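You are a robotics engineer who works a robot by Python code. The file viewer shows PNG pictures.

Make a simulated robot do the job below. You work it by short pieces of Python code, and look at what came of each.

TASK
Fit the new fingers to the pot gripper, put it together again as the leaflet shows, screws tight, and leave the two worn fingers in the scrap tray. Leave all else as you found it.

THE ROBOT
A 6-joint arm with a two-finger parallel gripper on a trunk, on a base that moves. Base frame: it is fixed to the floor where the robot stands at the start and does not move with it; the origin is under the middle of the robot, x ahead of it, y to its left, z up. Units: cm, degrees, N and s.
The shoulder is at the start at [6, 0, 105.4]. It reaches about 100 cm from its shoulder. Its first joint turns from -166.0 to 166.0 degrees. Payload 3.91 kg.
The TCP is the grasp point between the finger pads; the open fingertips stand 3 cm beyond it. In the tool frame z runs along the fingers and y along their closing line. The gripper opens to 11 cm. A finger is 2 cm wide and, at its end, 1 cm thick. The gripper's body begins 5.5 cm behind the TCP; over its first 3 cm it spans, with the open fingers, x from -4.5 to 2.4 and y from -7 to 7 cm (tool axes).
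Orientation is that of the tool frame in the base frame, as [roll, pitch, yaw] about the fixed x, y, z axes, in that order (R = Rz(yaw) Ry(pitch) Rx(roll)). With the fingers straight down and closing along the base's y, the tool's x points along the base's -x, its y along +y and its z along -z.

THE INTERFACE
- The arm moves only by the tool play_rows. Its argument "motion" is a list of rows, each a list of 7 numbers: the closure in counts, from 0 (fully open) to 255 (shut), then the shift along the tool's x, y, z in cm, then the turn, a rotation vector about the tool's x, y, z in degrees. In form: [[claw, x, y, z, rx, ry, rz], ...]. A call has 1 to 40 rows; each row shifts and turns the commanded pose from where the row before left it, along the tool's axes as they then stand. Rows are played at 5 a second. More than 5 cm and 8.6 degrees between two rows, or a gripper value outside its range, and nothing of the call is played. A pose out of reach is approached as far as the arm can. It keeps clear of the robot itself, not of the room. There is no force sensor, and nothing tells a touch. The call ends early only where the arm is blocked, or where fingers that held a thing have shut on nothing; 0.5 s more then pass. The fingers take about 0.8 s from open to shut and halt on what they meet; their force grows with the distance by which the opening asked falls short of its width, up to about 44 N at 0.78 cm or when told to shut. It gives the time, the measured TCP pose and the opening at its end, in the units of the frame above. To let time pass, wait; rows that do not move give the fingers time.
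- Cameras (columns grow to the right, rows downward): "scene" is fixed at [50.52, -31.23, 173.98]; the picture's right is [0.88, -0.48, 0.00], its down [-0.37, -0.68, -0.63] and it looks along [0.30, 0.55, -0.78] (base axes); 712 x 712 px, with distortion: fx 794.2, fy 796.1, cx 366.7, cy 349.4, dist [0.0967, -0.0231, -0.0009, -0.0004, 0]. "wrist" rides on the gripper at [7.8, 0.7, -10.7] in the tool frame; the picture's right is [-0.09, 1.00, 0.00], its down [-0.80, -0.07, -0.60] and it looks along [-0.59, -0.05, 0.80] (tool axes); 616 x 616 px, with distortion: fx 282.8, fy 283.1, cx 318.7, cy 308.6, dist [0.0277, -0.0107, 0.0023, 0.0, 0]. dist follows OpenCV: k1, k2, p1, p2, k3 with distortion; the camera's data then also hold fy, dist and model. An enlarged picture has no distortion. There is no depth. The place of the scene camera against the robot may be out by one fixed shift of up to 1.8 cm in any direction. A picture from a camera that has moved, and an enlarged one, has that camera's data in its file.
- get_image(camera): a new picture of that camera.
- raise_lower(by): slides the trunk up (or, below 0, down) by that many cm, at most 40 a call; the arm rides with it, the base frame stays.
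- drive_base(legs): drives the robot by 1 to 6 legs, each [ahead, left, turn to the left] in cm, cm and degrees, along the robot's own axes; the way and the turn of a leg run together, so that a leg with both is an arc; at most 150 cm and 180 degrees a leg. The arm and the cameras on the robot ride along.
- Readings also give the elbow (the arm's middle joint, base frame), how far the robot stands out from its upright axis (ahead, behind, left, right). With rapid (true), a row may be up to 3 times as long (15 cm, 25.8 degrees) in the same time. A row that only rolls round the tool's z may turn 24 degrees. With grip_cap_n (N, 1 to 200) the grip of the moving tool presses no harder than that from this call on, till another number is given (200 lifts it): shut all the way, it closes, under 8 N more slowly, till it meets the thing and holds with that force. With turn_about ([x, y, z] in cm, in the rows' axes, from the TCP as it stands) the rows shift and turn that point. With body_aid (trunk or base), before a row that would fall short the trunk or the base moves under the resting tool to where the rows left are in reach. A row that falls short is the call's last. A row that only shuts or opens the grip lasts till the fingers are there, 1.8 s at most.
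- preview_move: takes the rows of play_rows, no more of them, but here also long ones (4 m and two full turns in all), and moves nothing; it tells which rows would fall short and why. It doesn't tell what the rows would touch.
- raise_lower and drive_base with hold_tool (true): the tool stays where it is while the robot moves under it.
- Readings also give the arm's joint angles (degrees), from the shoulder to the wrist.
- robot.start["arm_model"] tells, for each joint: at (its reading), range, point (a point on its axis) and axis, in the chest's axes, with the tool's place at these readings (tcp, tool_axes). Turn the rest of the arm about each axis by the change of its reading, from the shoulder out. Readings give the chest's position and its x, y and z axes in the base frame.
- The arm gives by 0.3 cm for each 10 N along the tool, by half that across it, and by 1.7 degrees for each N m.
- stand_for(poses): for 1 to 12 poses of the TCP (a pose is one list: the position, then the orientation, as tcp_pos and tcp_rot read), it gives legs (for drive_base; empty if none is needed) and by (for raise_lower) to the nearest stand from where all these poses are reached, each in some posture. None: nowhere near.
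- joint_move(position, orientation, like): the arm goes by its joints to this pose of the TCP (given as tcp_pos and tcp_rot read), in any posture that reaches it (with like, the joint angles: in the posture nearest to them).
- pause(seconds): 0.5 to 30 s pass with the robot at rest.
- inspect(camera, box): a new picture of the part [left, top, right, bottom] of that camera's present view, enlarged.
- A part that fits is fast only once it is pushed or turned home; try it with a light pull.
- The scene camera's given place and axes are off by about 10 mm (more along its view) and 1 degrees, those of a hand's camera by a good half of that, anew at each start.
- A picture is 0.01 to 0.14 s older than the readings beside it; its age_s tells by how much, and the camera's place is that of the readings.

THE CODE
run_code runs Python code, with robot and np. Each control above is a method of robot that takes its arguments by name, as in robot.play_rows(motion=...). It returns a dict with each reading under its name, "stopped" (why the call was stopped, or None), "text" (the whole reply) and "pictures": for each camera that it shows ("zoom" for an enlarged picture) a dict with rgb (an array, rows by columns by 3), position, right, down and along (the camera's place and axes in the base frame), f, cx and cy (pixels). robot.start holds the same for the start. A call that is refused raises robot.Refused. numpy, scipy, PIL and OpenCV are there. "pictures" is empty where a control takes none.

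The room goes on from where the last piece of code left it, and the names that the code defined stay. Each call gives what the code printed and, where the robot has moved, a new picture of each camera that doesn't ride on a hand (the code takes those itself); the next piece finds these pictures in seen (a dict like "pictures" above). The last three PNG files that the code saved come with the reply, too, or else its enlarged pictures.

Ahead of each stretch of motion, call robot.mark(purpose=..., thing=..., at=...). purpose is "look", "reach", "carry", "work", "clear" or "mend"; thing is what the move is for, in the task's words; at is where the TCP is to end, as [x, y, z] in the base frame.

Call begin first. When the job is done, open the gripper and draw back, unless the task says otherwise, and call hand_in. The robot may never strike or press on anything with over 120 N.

Request:
begin()

```text
The code runs in /workdir/runs/start0.
clock: 0.0
tcp_pos: [47.51, -17.42, 100.37]
tcp_rot: [-180.0, -0.1, -180.0]
gripper_width: 11.01
joint angles: [14.3, 30.0, 0.0, 93.7, 0.0, 56.2, -14.3]
elbow: [22.85, -4.23, 145.22]
trunk travel left (down, up): [-46.9, 7.1]
robot x, y, heading: [-0.12, 0.06, 0.3]
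stands out: [54.3, 28.0, 28.0, 28.0]
chest position: [0.09, -0.03, 105.41]
chest axes: [[1.0, 0.0, -0.0009], [0.0, 1.0, 0.0004], [0.0009, -0.0004, 1.0]]
at 0 s; pictures: scene
```

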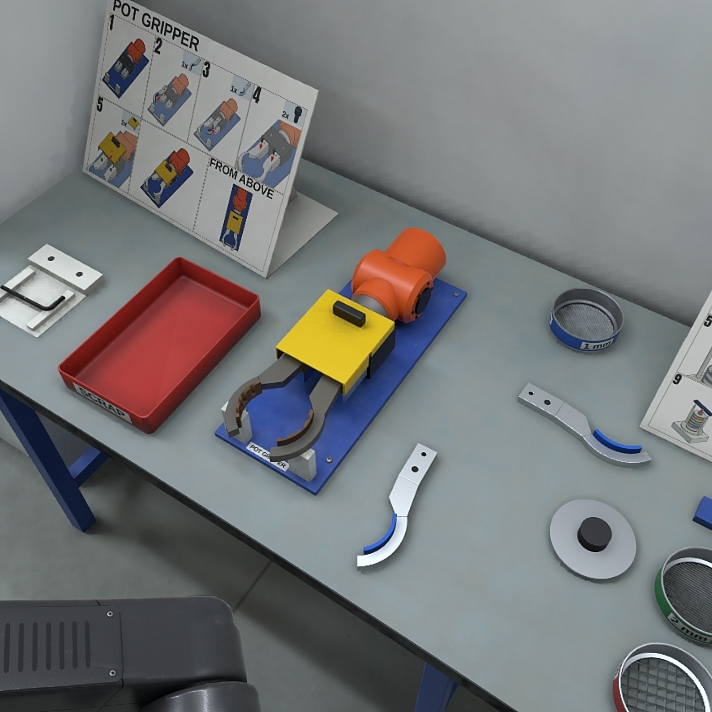

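```python
from PIL import Image
print({k:v for k,v in robot.start.items() if k!='pictures'})
def save(p,name):
    Image.fromarray(p['rgb']).save(name)
r=robot.inspect(camera='scene',box=[70,0,330,260]); save(r['pictures']['zoom'],'a.png')
print({k:v for k,v in r['pictures']['zoom'].items() if k!='rgb'}, r['pictures']['zoom']['rgb'].shape)
r=robot.inspect(camera='scene',box=[200,220,480,500]); save(r['pictures']['zoom'],'b.png')
r=robot.inspect(camera='scene',box=[0,225,120,345]); save(r['pictures']['zoom'],'c.png')
```

```text
{'stopped': None, 'text': 'clock: 0.0\ntcp_pos: [47.51, -17.42, 100.37]\ntcp_rot: [-180.0, -0.1, -180.0]\ngripper_width: 11.01\njoint angles: [14.3, 30.0, 0.0, 93.7, 0.0, 56.2, -14.3]\nelbow: [22.85, -4.23, 145.22]\ntrunk travel left (down, up): [-46.9, 7.1]\nrobot x, y, heading: [-0.12, 0.06, 0.3]\nstands out: [54.3, 28.0, 28.0, 28.0]\nchest position: [0.09, -0.03, 105.41]\nchest axes: [[1.0, 0.0, -0.0009], [0.0, 1.0, 0.0004], [0.0009, -0.0004, 1.0]]', 'clock': 0.0, 'tcp_pos': [47.51, -17.42, 100.37], 'tcp_rot': [-180.0, -0.1, -180.0], 'gripper_width': 11.01, 'joint angles': [14.3, 30.0, 0.0, 93.7, 0.0, 56.2, -14.3], 'elbow': [22.85, -4.23, 145.22], 'trunk travel left (down, up)': [-46.9, 7.1], 'robot x, y, heading': [-0.12, 0.06, 0.3], 'stands out': [54.3, 28.0, 28.0, 28.0], 'chest position': [0.09, -0.03, 105.41], 'chest axes': [[1.0, 0.0, -0.0009], [0.0, 1.0, 0.0004], [0.0009, -0.0004, 1.0]], 'arm_model': {'at': [14.31, 30.05, 0.0, 93.74, 0.0, 56.21, -14.3], 'range': [[-164.0, 164.0], [-84.0, 118.0], [0.0, 0.0], [2.0, 152.0], [-164.0, 164.0], [-115.0, 115.0], [-172.0, 172.0]], 'point': [[5.92, 0.04, -17.98], [5.9, 0.05, 0.02], [12.15, -1.54, 11.19], [22.53, -4.19, 39.76], [29.13, -5.87, 29.2], [47.24, -17.21, 15.61], [47.25, -17.22, 8.61]], 'axis':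 [[0.0009, -0.0004, -1.0], [0.2472, 0.969, -0.0002], [0.0, 0.0, 0.0], [0.2472, 0.969, -0.0002], [0.8058, -0.2057, -0.5553], [0.2471, 0.969, -0.0003], [0.0009, -0.0005, -1.0]], 'slides': [False, False, False, False, False, False, False], 'tcp': [47.26, -17.22, -4.89], 'tool_axes': [[-1.0, 0.0001, -0.0009], [0.0001, 1.0, -0.0005], [0.0009, -0.0005, -1.0]]}}
{'position': array([ 50.52, -31.23, 173.98]), 'right': array([ 0.878 , -0.4786,  0.    ]), 'down': array([-0.3717, -0.682 , -0.6299]), 'along': array([ 0.3014,  0.5531, -0.7767]), 'f': 2205.0, 'cx': 811.9, 'cy': 952.8, 'age_s': 0.057} (712, 712, 3)
at 0 s; pictures: a.png, b.png, c.png
```

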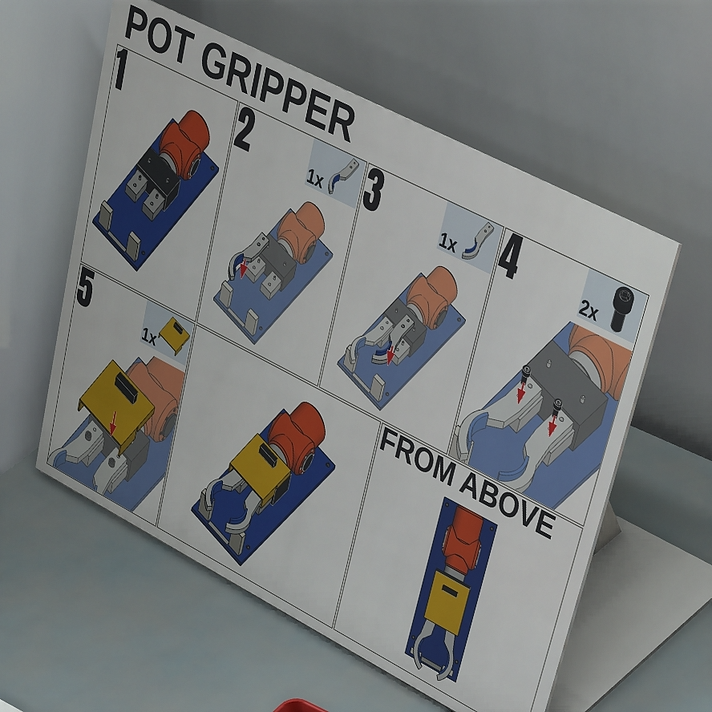

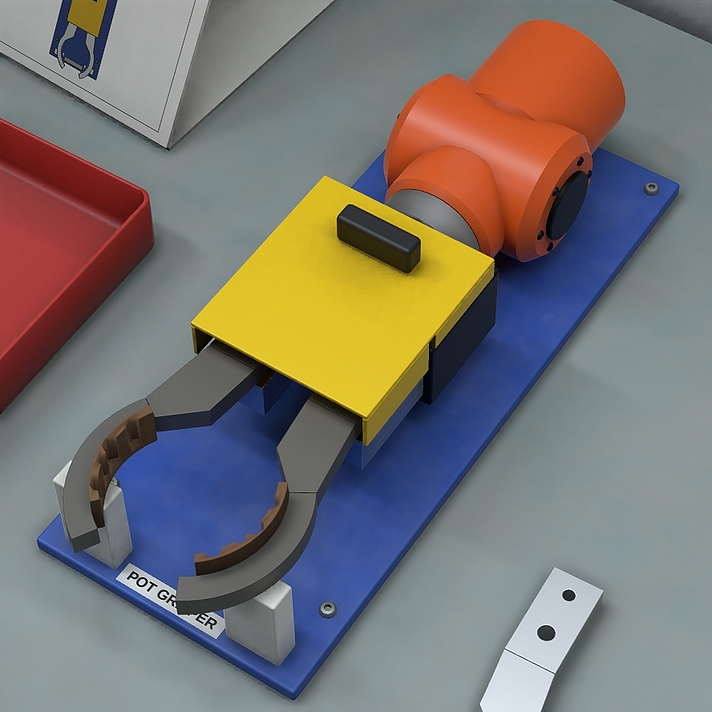

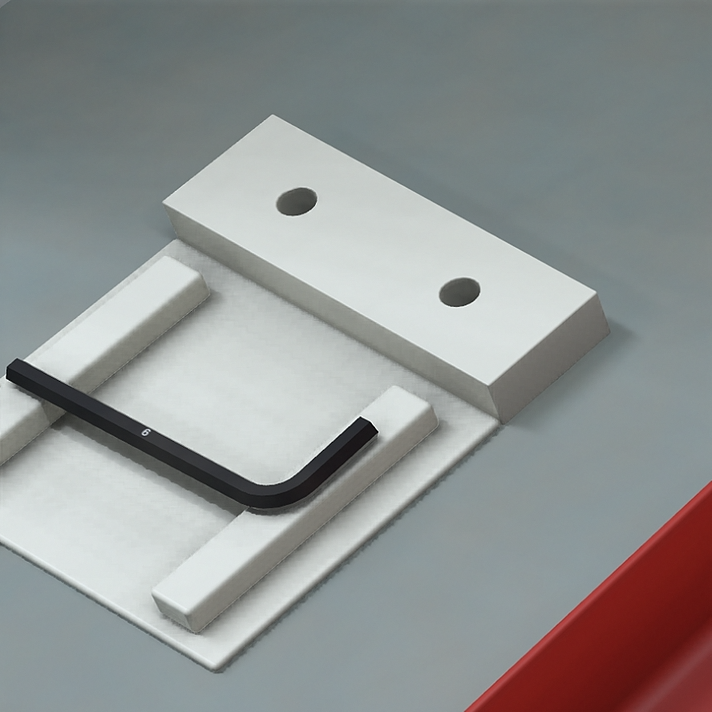

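```python
def zoom(box,name=None,cam='scene'):
    r=robot.inspect(camera=cam,box=box); p=r['pictures']['zoom']
    if name: save(p,name)
    return p
zoom([90,10,210,130],'a.png');zoom([190,70,310,190],'b.png');zoom([80,95,200,215],'c.png')
```

```text
at 0 s; pictures: a.png, b.png, c.png
```

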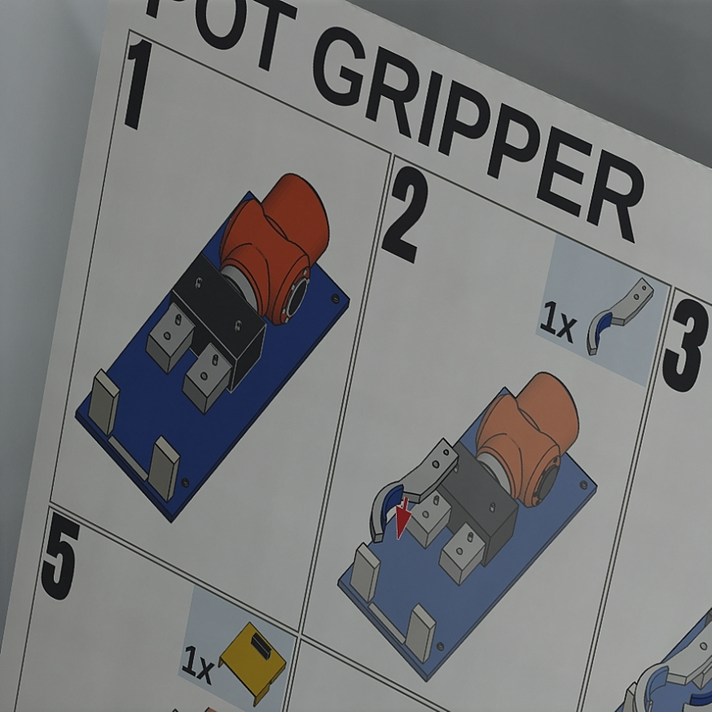

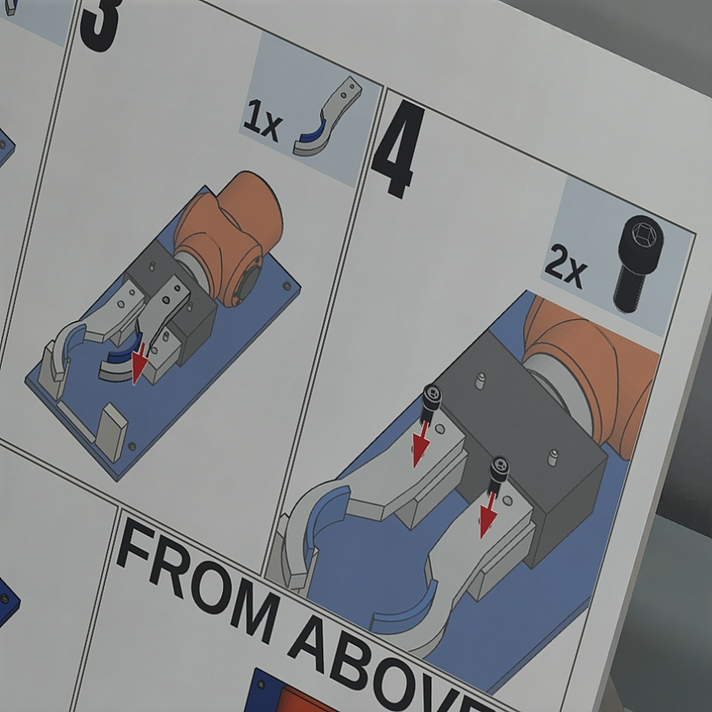

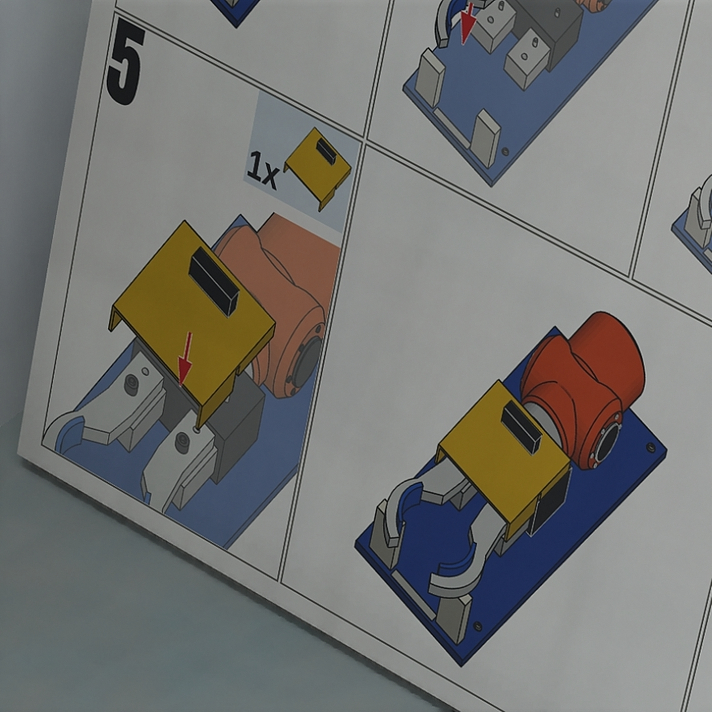

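```python
zoom([335,435,475,575],'a.png');zoom([510,355,660,505],'b.png')
r=robot.get_image(camera='wrist'); save(r['pictures']['wrist'],'c.png'); print({k:v for k,v in r['pictures']['wrist'].items() if k!='rgb'})
```

```text
{'position': array([ 39.66, -16.61, 111.15]), 'right': array([0.0863, 0.9962, 0.0014]), 'down': array([ 0.8009, -0.0702,  0.5945]), 'along': array([ 0.5924, -0.0502, -0.8041]), 'f': 282.8, 'cx': 318.7, 'cy': 308.6, 'fy': 283.1, 'dist': array([ 0.0277, -0.0107,  0.0023,  0.    ,  0.    ]), 'model': 'radial', 'age_s': 0.044}
at 0 s; pictures: a.png, b.png, c.png
```

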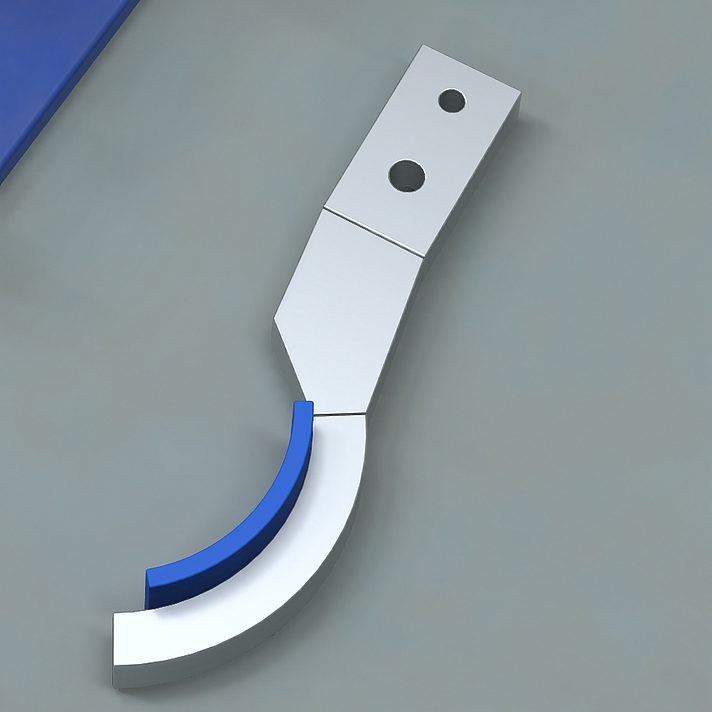

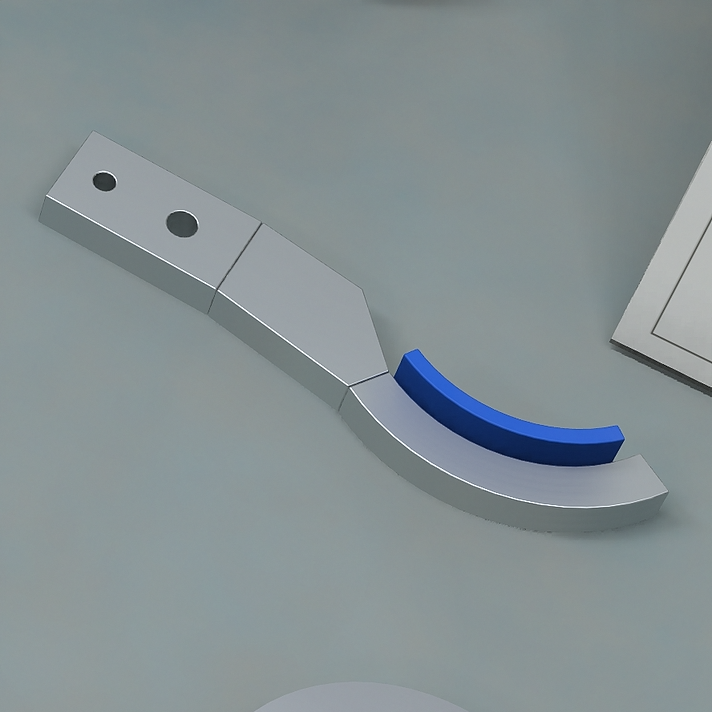

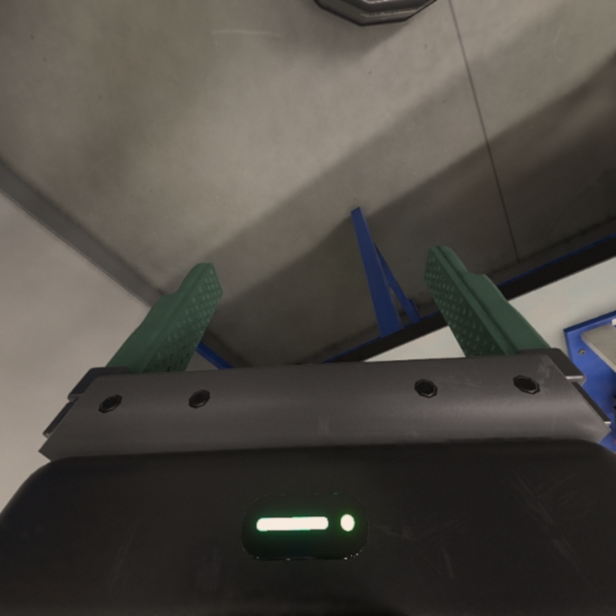

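```python
import cv2
from scipy.spatial.transform import Rotation as Rot
np.set_printoptions(precision=3,suppress=True)
def camR(p):
    M=np.array([p['right'],p['down'],p['along']],float).T
    U,_,Vt=np.linalg.svd(M); return U@Vt
def Kd(p):
    K=np.array([[p['f'],0,p['cx']],[0,p.get('fy',p['f']),p['cy']],[0,0,1.]])
    return K,np.array(p.get('dist',np.zeros(5)),float)
def ray(p,uv):
    K,d=Kd(p); n=cv2.undistortPoints(np.array([[uv]],float),K,d)[0,0]
    v=camR(p)@np.array([n[0],n[1],1]); return np.array(p['position'],float),v/np.linalg.norm(v)
def onz(p,uv,z):
    o,v=ray(p,uv); return o+v*(z-o[2])/v[2]
def proj(p,X):
    K,d=Kd(p); X=np.atleast_2d(np.array(X,float)); c=(X-p['position'])@camR(p)
    return cv2.projectPoints(c,np.zeros(3),np.zeros(3),K,d)[0][:,0]
def tri(obs):
    A=np.zeros((3,3));b=np.zeros(3);rs=[ray(p,uv) for p,uv in obs]
    for o,v in rs:
        M=np.eye(3)-np.outer(v,v);A+=M;b+=M@o
    X=np.linalg.solve(A,b)
    return X,[round(float(np.linalg.norm(np.cross(X-o,v))),3) for o,v in rs]
S0=robot.get_image(camera='scene')['pictures']['scene']
W0=robot.get_image(camera='wrist')['pictures']['wrist']
zw=zoom([416,200,616,400],'a.png','wrist')
Image.fromarray(S0['rgb']).resize((1424,1424),Image.LANCZOS).save('b.png')
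print({k:v for k,v in zw.items() if k!='rgb'})
```

```text
{'position': array([ 39.66, -16.61, 111.15]), 'right': array([0.086, 0.996, 0.001]), 'down': array([ 0.801, -0.07 ,  0.595]), 'along': array([ 0.592, -0.05 , -0.804]), 'f': 876.7, 'cx': -295.4, 'cy': 335.3, 'age_s': 0.044}
at 0 s; pictures: a.png, b.png
```

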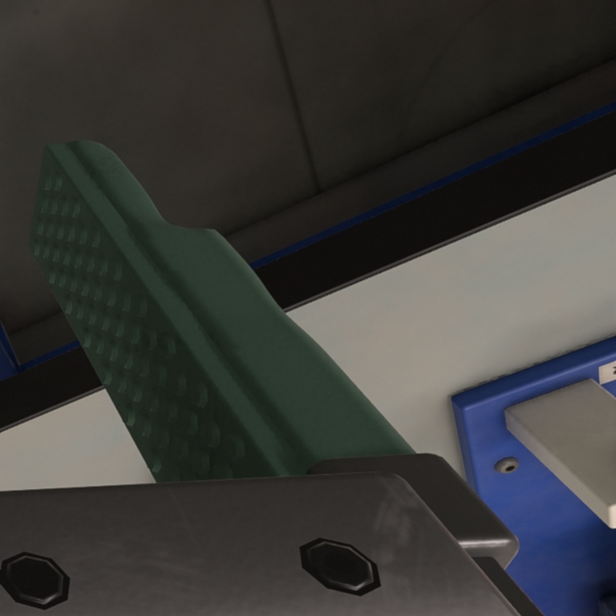

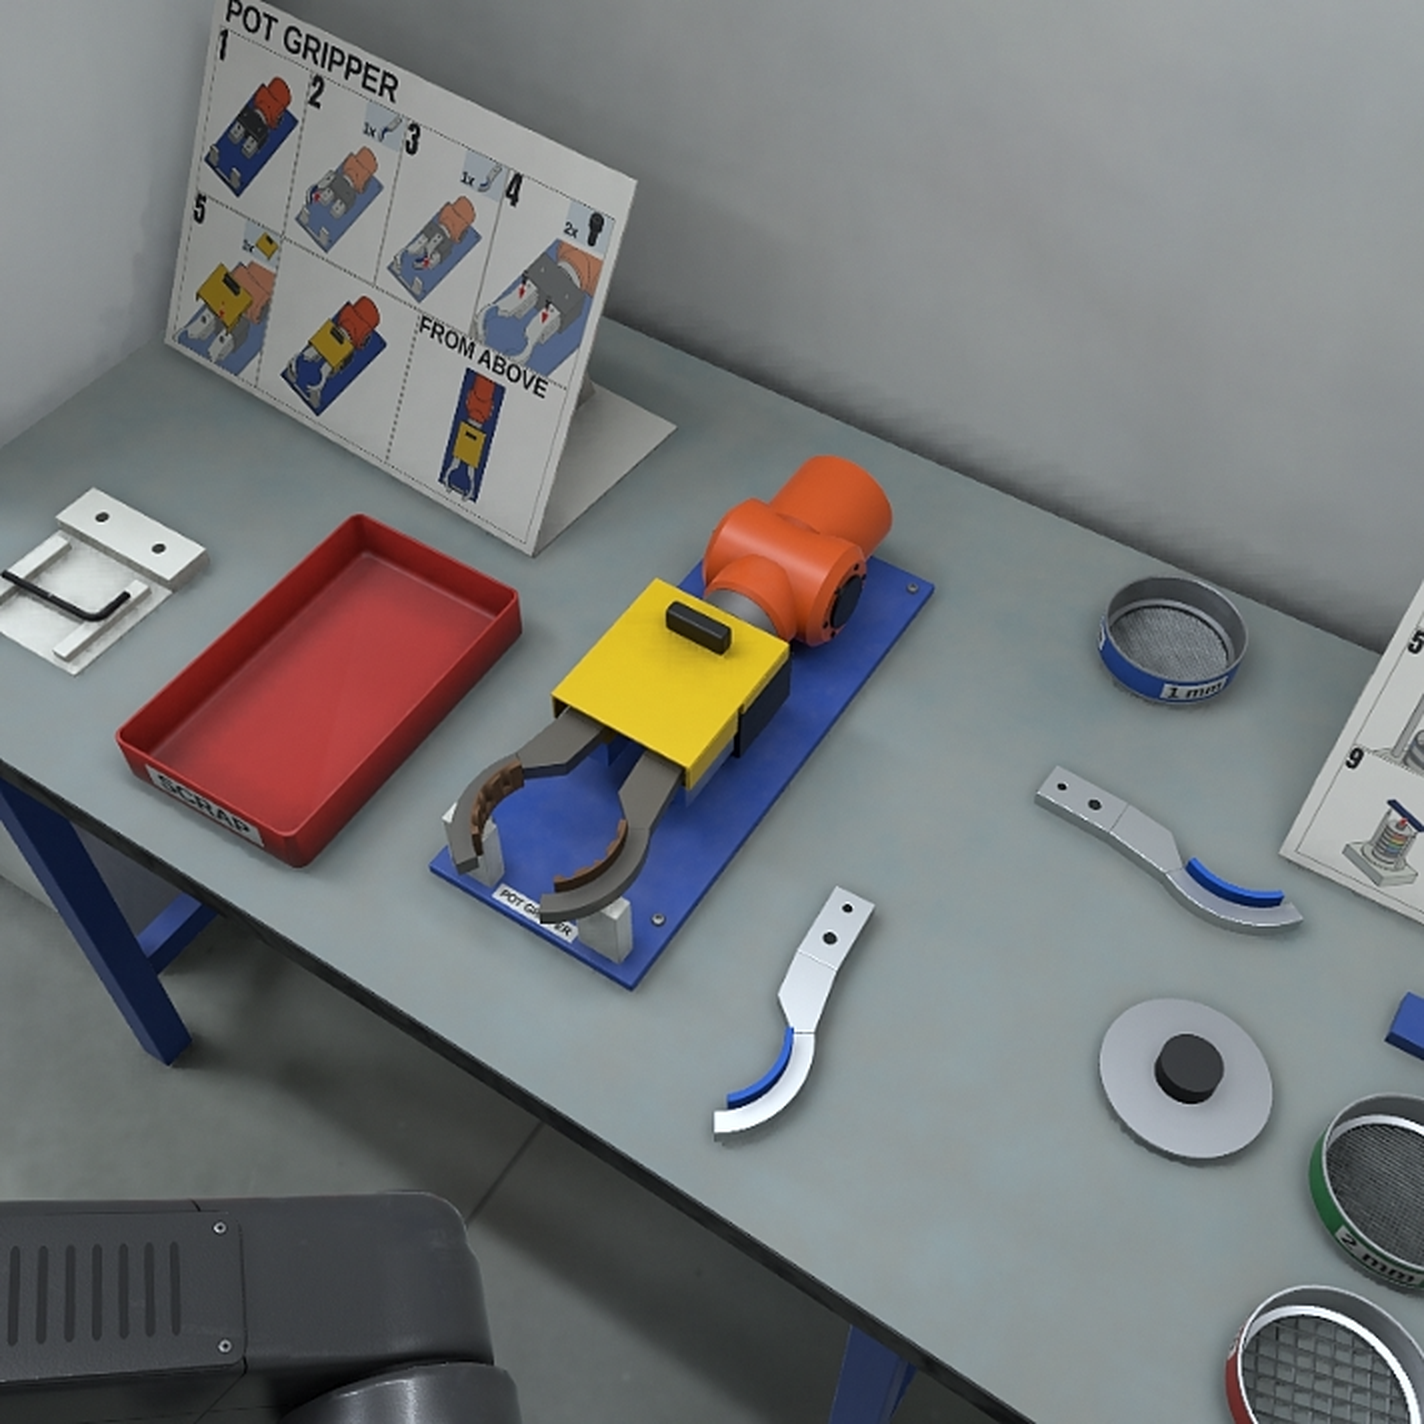

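```python
zb=zoom([200,220,480,500])
print(tri([(zw,(507,465)),(zb,(327,608))]))
print(tri([(zw,(452,397)),(zb,(296,699))]))
print(tri([(zw,(505,410)),(zb,(279,664))]))
for z in (75,78,80):
  print(z)
  for n,uv in dict(edgeL=(0,757),edgeR=(1000,1420),plateFL=(430,868),plateFR=(633,990),plateBR=(935,590),trayFR=(300,866),trayBR=(521,630),key=(60,600),blk=(130,540),f1=(830,938),f2=(1095,805),leafR=(535,555),leafL=(165,345),wall1=(640,325),wall2=(1370,650),lid=(1185,1085)).items():
    print(' ',n,onz(S0,(uv[0]/2,uv[1]/2),z))
```

```text
(array([73.345, 20.426, 80.55 ]), [0.532, 0.532])
(array([69.66 , 16.995, 79.414]), [0.448, 0.448])
(array([69.597, 18.643, 80.553]), [0.492, 0.492])
75
  edgeL [36.944 61.046 75.   ]
  edgeR [ 76.828 -15.197  75.   ]
  plateFL [61.686 35.89  75.   ]
  plateFR [70.321 19.715 75.   ]
  plateBR [109.605  41.472  75.   ]
  trayFR [53.462 40.624 75.   ]
  trayBR [76.97 54.12 75.  ]
  key [44.896 75.22  75.   ]
  blk [51.791 79.432 75.   ]
  f1 [84.493 16.694 75.   ]
  f2 [108.038  17.063  75.   ]
  leafR [81.525 61.448 75.   ]
  leafL [ 61.92  103.582  75.   ]
  wall1 [103.467  85.107  75.   ]
  wall2 [136.678  18.99   75.   ]
  lid [99.492 -4.014 75.   ]
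78
  edgeL [37.356 58.249 78.   ]
  edgeR [ 76.031 -15.683  78.   ]
  plateFL [61.348 33.856 78.   ]
  plateFR [69.721 18.171 78.   ]
  plateBR [107.814  39.268  78.   ]
  trayFR [53.372 38.446 78.   ]
  trayBR [76.168 51.533 78.   ]
  key [45.067 71.994 78.   ]
  blk [51.752 76.078 78.   ]
  f1 [83.463 15.241 78.   ]
  f2 [106.295  15.599  78.   ]
  leafR [80.585 58.639 78.   ]
  leafL [61.574 99.496 78.   ]
  wall1 [101.863  81.581  78.   ]
  wall2 [134.066  17.468  78.   ]
  lid [98.007 -4.839 78.   ]
80
  edgeL [37.63  56.384 80.   ]
  edgeR [ 75.499 -16.007  80.   ]
  plateFL [61.122 32.499 80.   ]
  plateFR [69.321 17.142 80.   ]
  plateBR [106.62   37.799  80.   ]
  trayFR [53.313 36.994 80.   ]
  trayBR [75.634 49.809 80.   ]
  key [45.18  69.843 80.   ]
  blk [51.727 73.842 80.   ]
  f1 [82.777 14.273 80.   ]
  f2 [105.133  14.623  80.   ]
  leafR [79.959 56.766 80.   ]
  leafL [61.344 96.772 80.   ]
  wall1 [100.793  79.23   80.   ]
  wall2 [132.326  16.453  80.   ]
  lid [97.018 -5.389 80.   ]
at 0 s; pictures: 014_zoom.png
```

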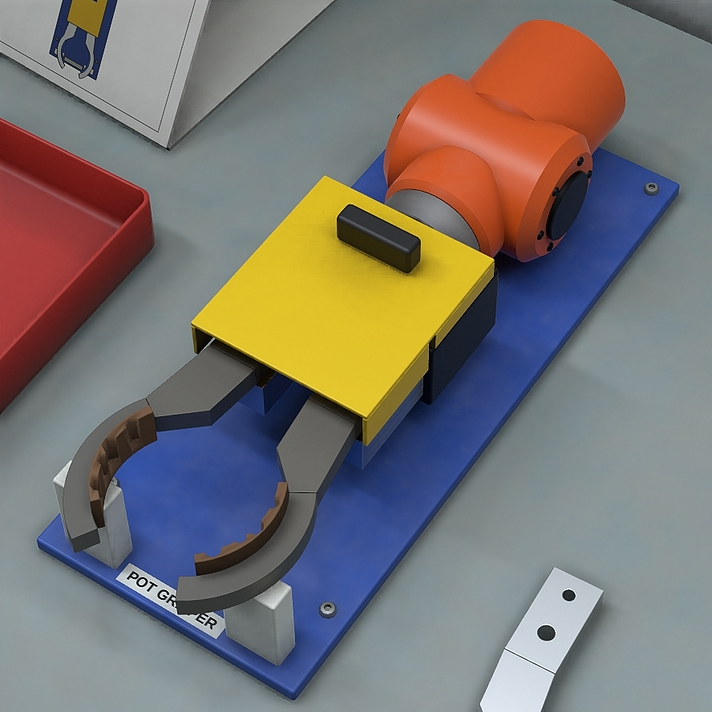

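```python
zk=zoom([0,265,70,335],'a.png')
zc=zoom([275,280,400,405],'b.png')
zf=zoom([210,345,345,480],'c.png')
```

```text
at 0 s; pictures: a.png, b.png, c.png
```

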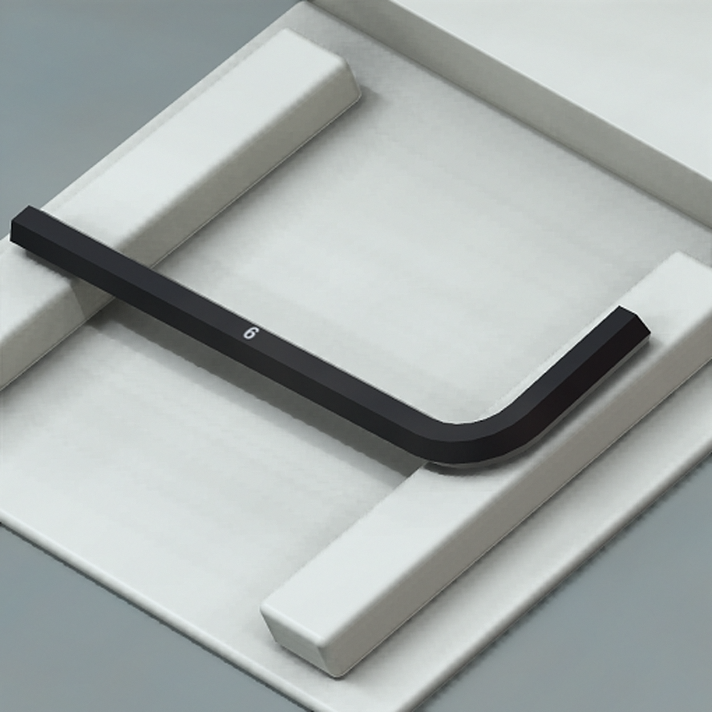

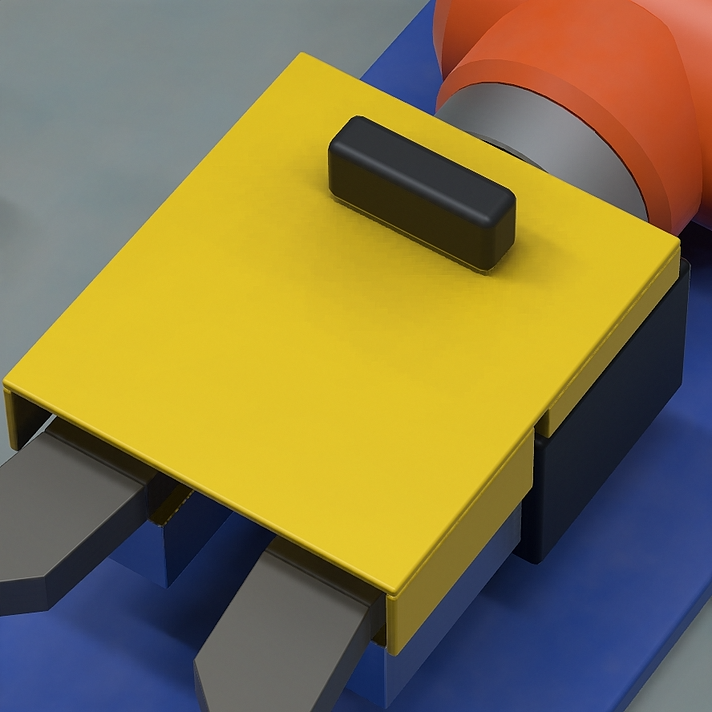

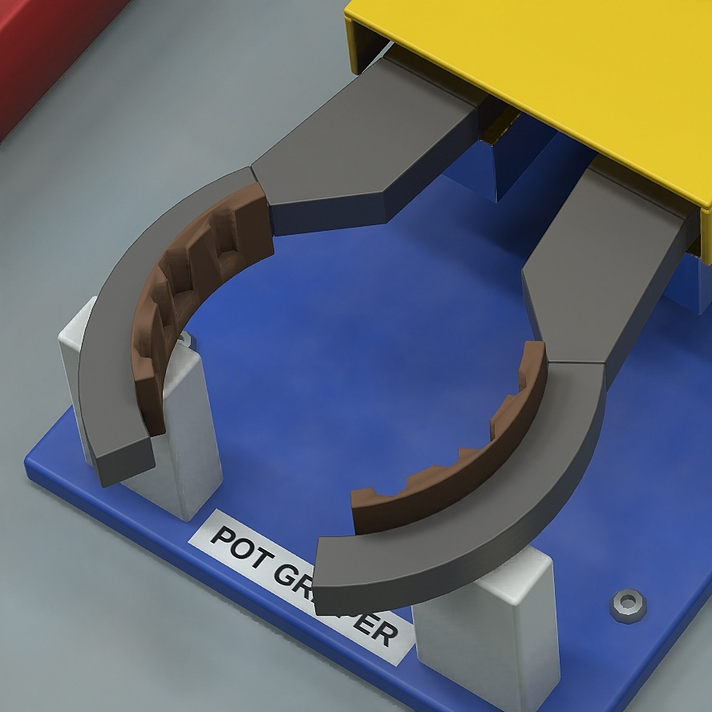

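```python
def vert(p,uvb,zb_,uvt):
    B=onz(p,uvb,zb_); o,v=ray(p,uvt); t=np.dot(B[:2]-o[:2],v[:2])/np.dot(v[:2],v[:2]); return B,o+v*t
print('post',vert(zf,(186,521),80.2,(165,392)))
print('body',vert(zc,(537,565),80.2,(541,445)))
for z in (87,88,89):
    c=[onz(zc,uv,z) for uv in [(3,381),(392,592),(680,240),(302,52)]]
    print(z,np.array(c),[np.linalg.norm(c[i]-c[(i+1)%4]) for i in range(4)],np.degrees(np.arctan2(*(c[2]-c[1])[1::-1])),np.degrees(np.arctan2(*(c[3]-c[0])[1::-1])),np.degrees(np.arctan2(*(c[0]-c[1])[1::-1])))
print('handle',vert(zc,(489,274),88,(492,222)))
print([onz(zc,uv,90) for uv in [(327,145),(492,224),(518,193),(355,114)]])
for z in (80.5,81.5):
    print([onz(zk,uv,z) for uv in [(20,212),(478,445),(627,311)]])
```

```text
post (array([64.156, 28.839, 80.2  ]), array([64.329, 28.799, 86.141]))
body (array([84.547, 30.386, 80.2  ]), array([84.623, 30.344, 85.199]))
87 [[73.191 37.255 87.   ]
 [78.65  26.869 87.   ]
 [90.237 33.238 87.   ]
 [84.757 43.697 87.   ]] [np.float64(11.733125854091844), np.float64(13.22124847476289), np.float64(11.80806481227766), np.float64(13.238215539298311)] 28.794917870116727 29.11792062855903 117.7266793805962
88 [[72.931 36.468 88.   ]
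 [78.327 26.201 88.   ]
 [89.78  32.496 88.   ]
 [84.363 42.835 88.   ]] [np.float64(11.598231328291751), np.float64(13.069245158198582), np.float64(11.67230872108108), np.float64(13.086017154160354)] 28.794917870116727 29.117920628559 117.72667938059622
89 [[72.67  35.68  89.   ]
 [78.003 25.533 89.   ]
 [89.323 31.755 89.   ]
 [83.969 41.974 89.   ]] [np.float64(11.463336802491666), np.float64(12.917241841634281), np.float64(11.536552629884515), np.float64(12.933818769022425)] 28.79491787011678 29.11792062855904 117.72667938059624
handle (array([85.029, 33.805, 88.   ]), array([85.104, 33.765, 89.969]))
[array([82.684, 37.966, 90.   ]), array([85.06 , 33.683, 90.   ]), array([86.11 , 34.273, 90.   ]), array([83.78 , 38.566, 90.   ])]
[array([42.119, 74.488, 80.5  ]), array([47.147, 66.167, 80.5  ]), array([49.901, 67.842, 80.5  ])]
[array([42.209, 73.357, 81.5  ]), array([47.183, 65.125, 81.5  ]), array([49.908, 66.782, 81.5  ])]
at 0 s; pictures: none, as the robot has not moved
```

```python
from scipy.optimize import least_squares
AM=robot.start['arm_model']
JI=[0,1,3,4,5,6]
def fk_chest(q):
    R=np.eye(3);t=np.zeros(3)
    for i in JI:
        a=np.array(AM['axis'][i]);a/=np.linalg.norm(a);p=np.array(AM['point'][i])
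        Ri=Rot.from_rotvec(a*np.radians(q[i]-AM['at'][i])).as_matrix()
        t=R@(p-Ri@p)+t;R=R@Ri
    return R@np.array(AM['tcp'])+t, R@np.array(AM['tool_axes']).T
def ik(P,R,chestP,chestR,q0):
    Pc=chestR.T@(np.array(P)-chestP);Rc=chestR.T@R
    def f(x):
        q=np.zeros(7);q[JI]=x;p,r=fk_chest(q)
        return np.r_[p-Pc,20*Rot.from_matrix(r.T@Rc).as_rotvec()]
    s=least_squares(f,np.array(q0)[JI]);q=np.zeros(7);q[JI]=s.x
    return q,np.linalg.norm(s.fun)
TH=28.3
def Rz(a): return Rot.from_euler('z',a,degrees=True).as_matrix()
def Ry(a): return Rot.from_euler('y',a,degrees=True).as_matrix()
def Rx(a): return Rot.from_euler('x',a,degrees=True).as_matrix()
RB=Rz(TH)
def B(u,v,z): return RB@np.array([u,v,z],float)
def toB(X): return np.array(X)@RB
RD=np.diag([-1.,1,-1])
def down(yaw=0): return RB@Rz(yaw)@RD
print(toB(onz(zc,(420,168),92)), toB(onz(zk,(250,333),81.3)), toB(onz(S0,(570,420),80)),toB(onz(S0,(404,495),80)))
for base in [(28,-2),(26,-5),(28,-6)]:
    cp=B(base[0],base[1],105.4);print(base)
    for n,P,R in [('cover',B(89,-8,93),down(-90)),('f2',B(100,-39,82),down(-90)),('f2b',B(100,-39,82),down(90)),('screw',B(83,-8,91),down(0)),('key',B(72,41,83),RB@Ry(-45)@Rz(-90)@RD),('keyb',B(72,41,83),RB@Ry(-45)@Rz(90)@RD),('blk',B(80,45,85),down(0)),('cov2',B(73,-41,85),down(-90))]:
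        print(' ',n,*ik(P,R,cp,RB,AM['at']))
```

```text
[89.959 -9.18  92.   ] [72.218 39.829 81.3  ] [ 98.467 -40.878  80.   ] [ 75.481 -27.471  80.   ]
(28, -2)
  cover [-0.479 47.565  0.    77.282  0.035 55.206 90.464] 1.3915600262369556e-08
  f2 [24.343 82.06   0.    22.497  0.007 75.501 65.658] 2.0804305061341408e-13
  f2b [  24.335   82.08     0.      22.452    0.007   75.526 -114.335] 3.7023950710688794e-13
  screw [-0.533 44.049  0.    89.295  0.038 46.709  0.512] 3.667398856548042e-10
  key [-59.008  58.545   0.     80.848 106.948 -39.263  28.211] 3.6829973130558196e-10
  keyb [ -58.999   58.538    0.      80.836  106.965  -39.262 -151.819] 6.193934114045768e-09
  blk [-51.204  65.208   0.     55.146   0.07   59.662  51.172] 2.5136096740582062e-14
  cov2 [38.2   55.207  0.    78.818 -0.013 46.03  51.814] 2.2597753555397287e-14
(26, -5)
  cover [-3.481 49.303  0.    73.693  0.038 57.056 93.464] 3.1796996028592736e-14
  f2 [21.659 82.816  0.    20.799  0.01  76.443 68.34 ] 5.553111845925077e-13
  f2b [  21.653   82.838    0.      20.75     0.01    76.47  -111.653] 7.914703989988151e-13
  screw [-3.887 45.546  0.    86.07   0.042 48.435  3.864] 7.061363348588956e-09
  key [-58.305  60.691   0.     74.525 111.372 -40.183  21.791] 5.041542382998865e-14
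  keyb [-60.727  62.886   0.     92.058 -91.244  38.039  53.213] 3.474538110996627e-09
  blk [-51.47   69.445   0.     45.501   0.067  65.07   51.445] 4.947089733997005e-13
  cov2 [34.418 54.725  0.    80.003 -0.008 45.329 55.593] 1.8227466980275066e-14
(28, -6)
  cover [-4.651 47.277  0.    77.871  0.04  54.903 94.632] 2.2734582773256148e-14
  f2 [21.511 78.605  0.    30.294  0.01  71.159 68.489] 1.9747435757765172e-14
  f2b [  21.504   78.622    0.      30.255    0.01    71.181 -111.504] 1.9364612087488078e-14
  screw [-5.217 43.764  0.    89.903  0.044 46.383  5.192] 2.7428427485399456e-09
  key [-60.643  60.667   0.     74.669 112.2   -41.667  22.893] 3.0139771574524343e-10
  keyb [ -60.635   60.661    0.      74.658  112.215  -41.668 -157.135] 8.57267920425467e-14
  blk [-53.3    68.638   0.     47.323   0.068  64.053  53.273] 1.891704328815824e-13
  cov2 [34.754 53.014  0.    84.247 -0.01  42.796 55.258] 1.8180550023124574e-14
at 0 s; pictures: none, as the robot has not moved
```

```python
LOG=[]
def upd(r,quiet=False):
    global ST,P,R
    ST=r;P=np.array(r['tcp_pos']);R=Rot.from_euler('xyz',r['tcp_rot'],degrees=True).as_matrix()
    LOG.append({k:v for k,v in r.items() if k not in('pictures','text')})
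    if not quiet: print('t',r['clock'],'B',toB(P),'rotB',Rot.from_matrix(RB.T@R@RD.T).as_euler('xyz',degrees=True),'w',r['gripper_width'],'q',r['joint angles'],'stop',r['stopped'])
    return r
robot.mark(purpose='reach',thing='pot gripper cover',at=list(B(75.5,-21.4,100.4)))
d=Rz(-14.3)@(B(28,-4,0)-np.array([-0.12,0.06,0]))/0.99
r=upd(robot.drive_base(legs=[[float(d[0]),float(d[1]),28.0]]))
print(r['text'],r['pictures'].keys())
W1=robot.get_image(camera='wrist')['pictures']['wrist'];save(W1,'a.png')
```

```text
t 2.3 B [ 74.89  -21.686 100.42 ] rotB [ 0.   0.2 -0.4] w 11.01 q [14.3, 30.1, 0.0, 93.7, 0.0, 56.4, -14.3] stop None
clock: 2.3
tcp_pos: [76.22, 16.41, 100.42]
tcp_rot: [180.0, -0.2, -152.1]
gripper_width: 11.01
joint angles: [14.3, 30.1, 0.0, 93.7, 0.0, 56.4, -14.3]
elbow: [48.36, 16.51, 144.97]
trunk travel left (down, up): [-46.9, 7.1]
robot x, y, heading: [25.98, 9.68, 27.9]
stands out: [54.4, 28.0, 28.0, 28.0]
chest position: [26.18, 9.39, 105.47]
chest axes: [[0.8836, 0.4682, -0.0011], [-0.4682, 0.8836, 0.0004], [0.0012, 0.0001, 1.0]] dict_keys([])
at 2 s; pictures: scene, a.png
```

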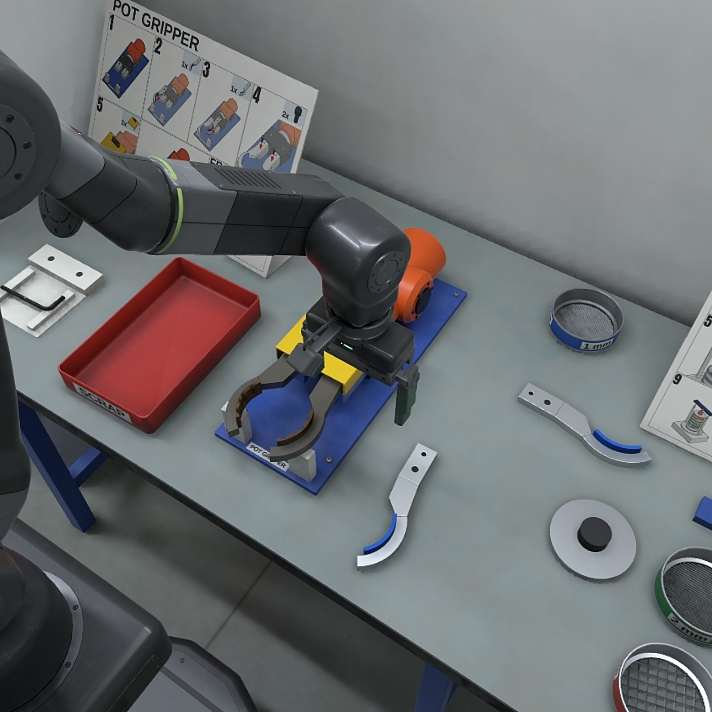

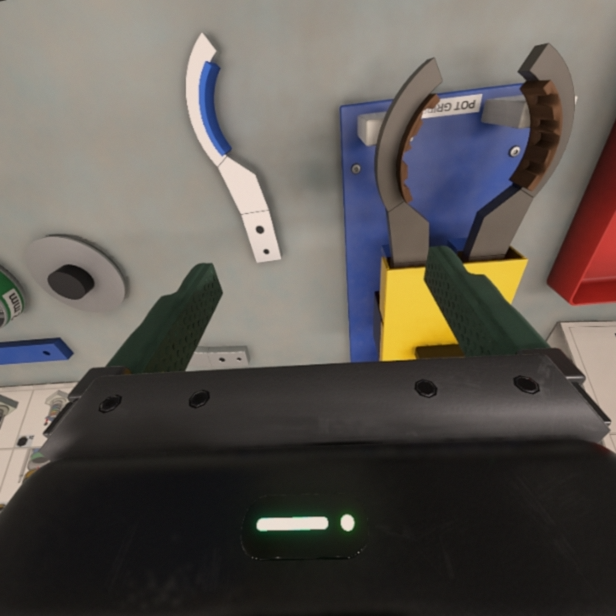

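```python
import pickle
PICS={}
def Z(id,cam,box,name=None):
    r=robot.inspect(camera=cam,box=[int(b) for b in box]) if box is not None else robot.get_image(camera=cam)
    p=r['pictures']['zoom' if box is not None else cam]
    p['cam']=cam;p['t']=r.get('clock',ST['clock']);p['P']=P.copy();p['R']=R.copy();p['view']=len(LOG)
    PICS[id]=p
    if name: save(p,name)
    return p
for id,p in dict(S0=S0,zb=zb,zk=zk,zc=zc,zf=zf).items(): p['cam']='scene';PICS[id]=p
zw.update(cam='wrist',P=np.array(robot.start['tcp_pos']),R=Rot.from_euler('xyz',robot.start['tcp_rot'],degrees=True).as_matrix(),view=0);PICS['zw']=zw
Z('w1a','wrist',[320,30,600,310],'a.png');Z('w1b','wrist',[110,25,360,275],'b.png');Z('w1c','wrist',[170,210,340,380],'c.png')
print(robot.get_image(camera='wrist')['text'])
```

```text
taken
at 2 s; pictures: a.png, b.png, c.png
```

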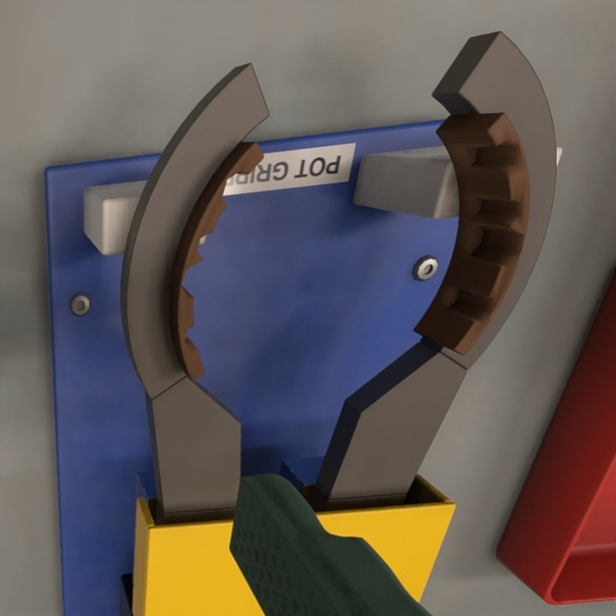

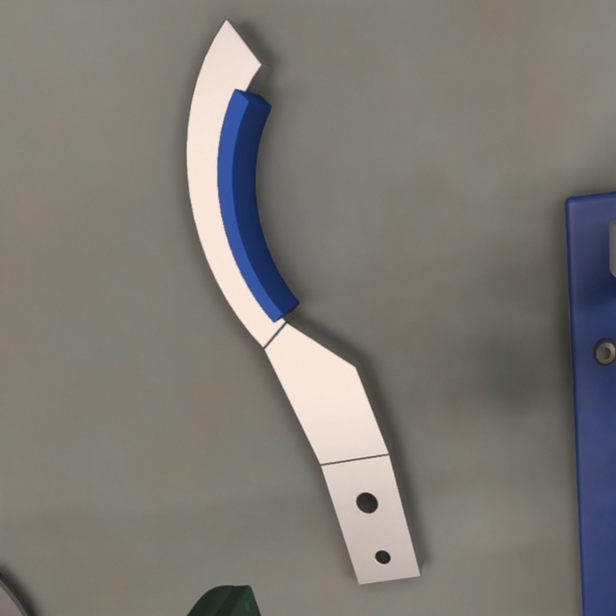

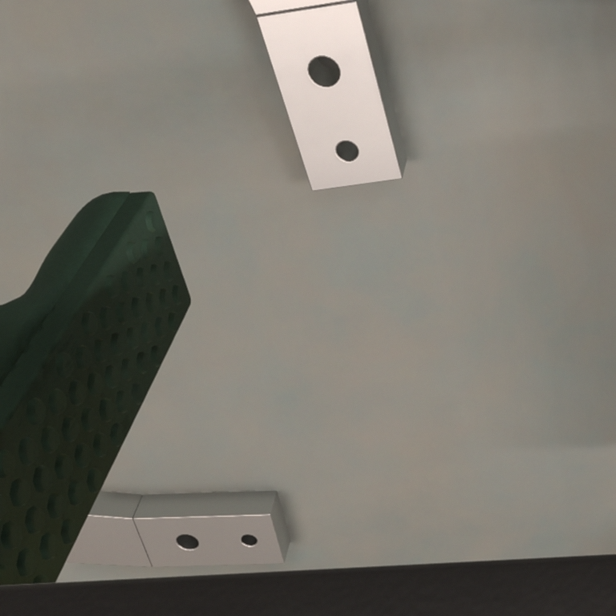

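```python
Z('sf1','scene',[335,435,475,575],'a.png');Z('sf2','scene',[510,355,660,505],'b.png');Z('sh1','scene',[280,285,430,435],'c.png')
```

```text
at 2 s; pictures: a.png, b.png, c.png
```

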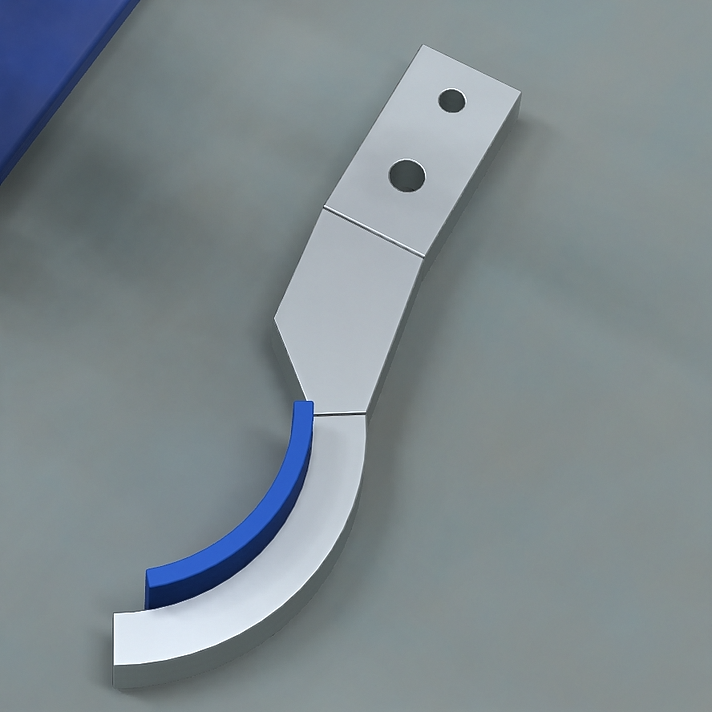

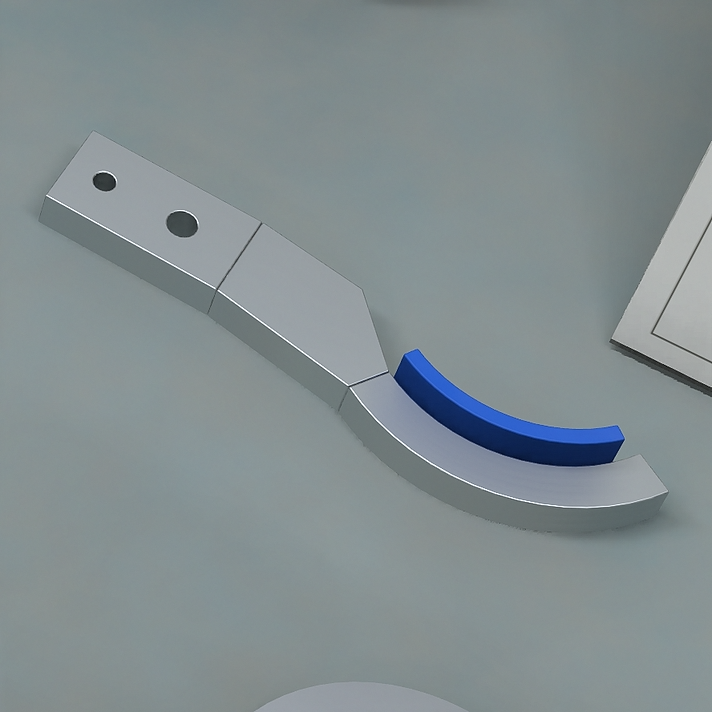

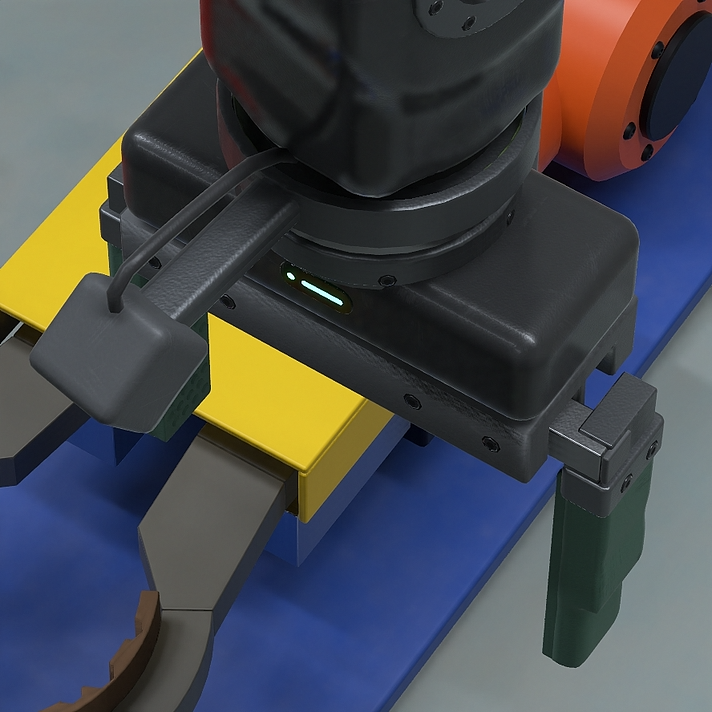

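```python
Z('w1d','wrist',[70,250,250,430],'a.png');Z('w1e','wrist',[390,235,570,415],'b.png');Z('w1f','wrist',[230,450,380,600],'c.png')
```

```text
at 2 s; pictures: a.png, b.png, c.png
```

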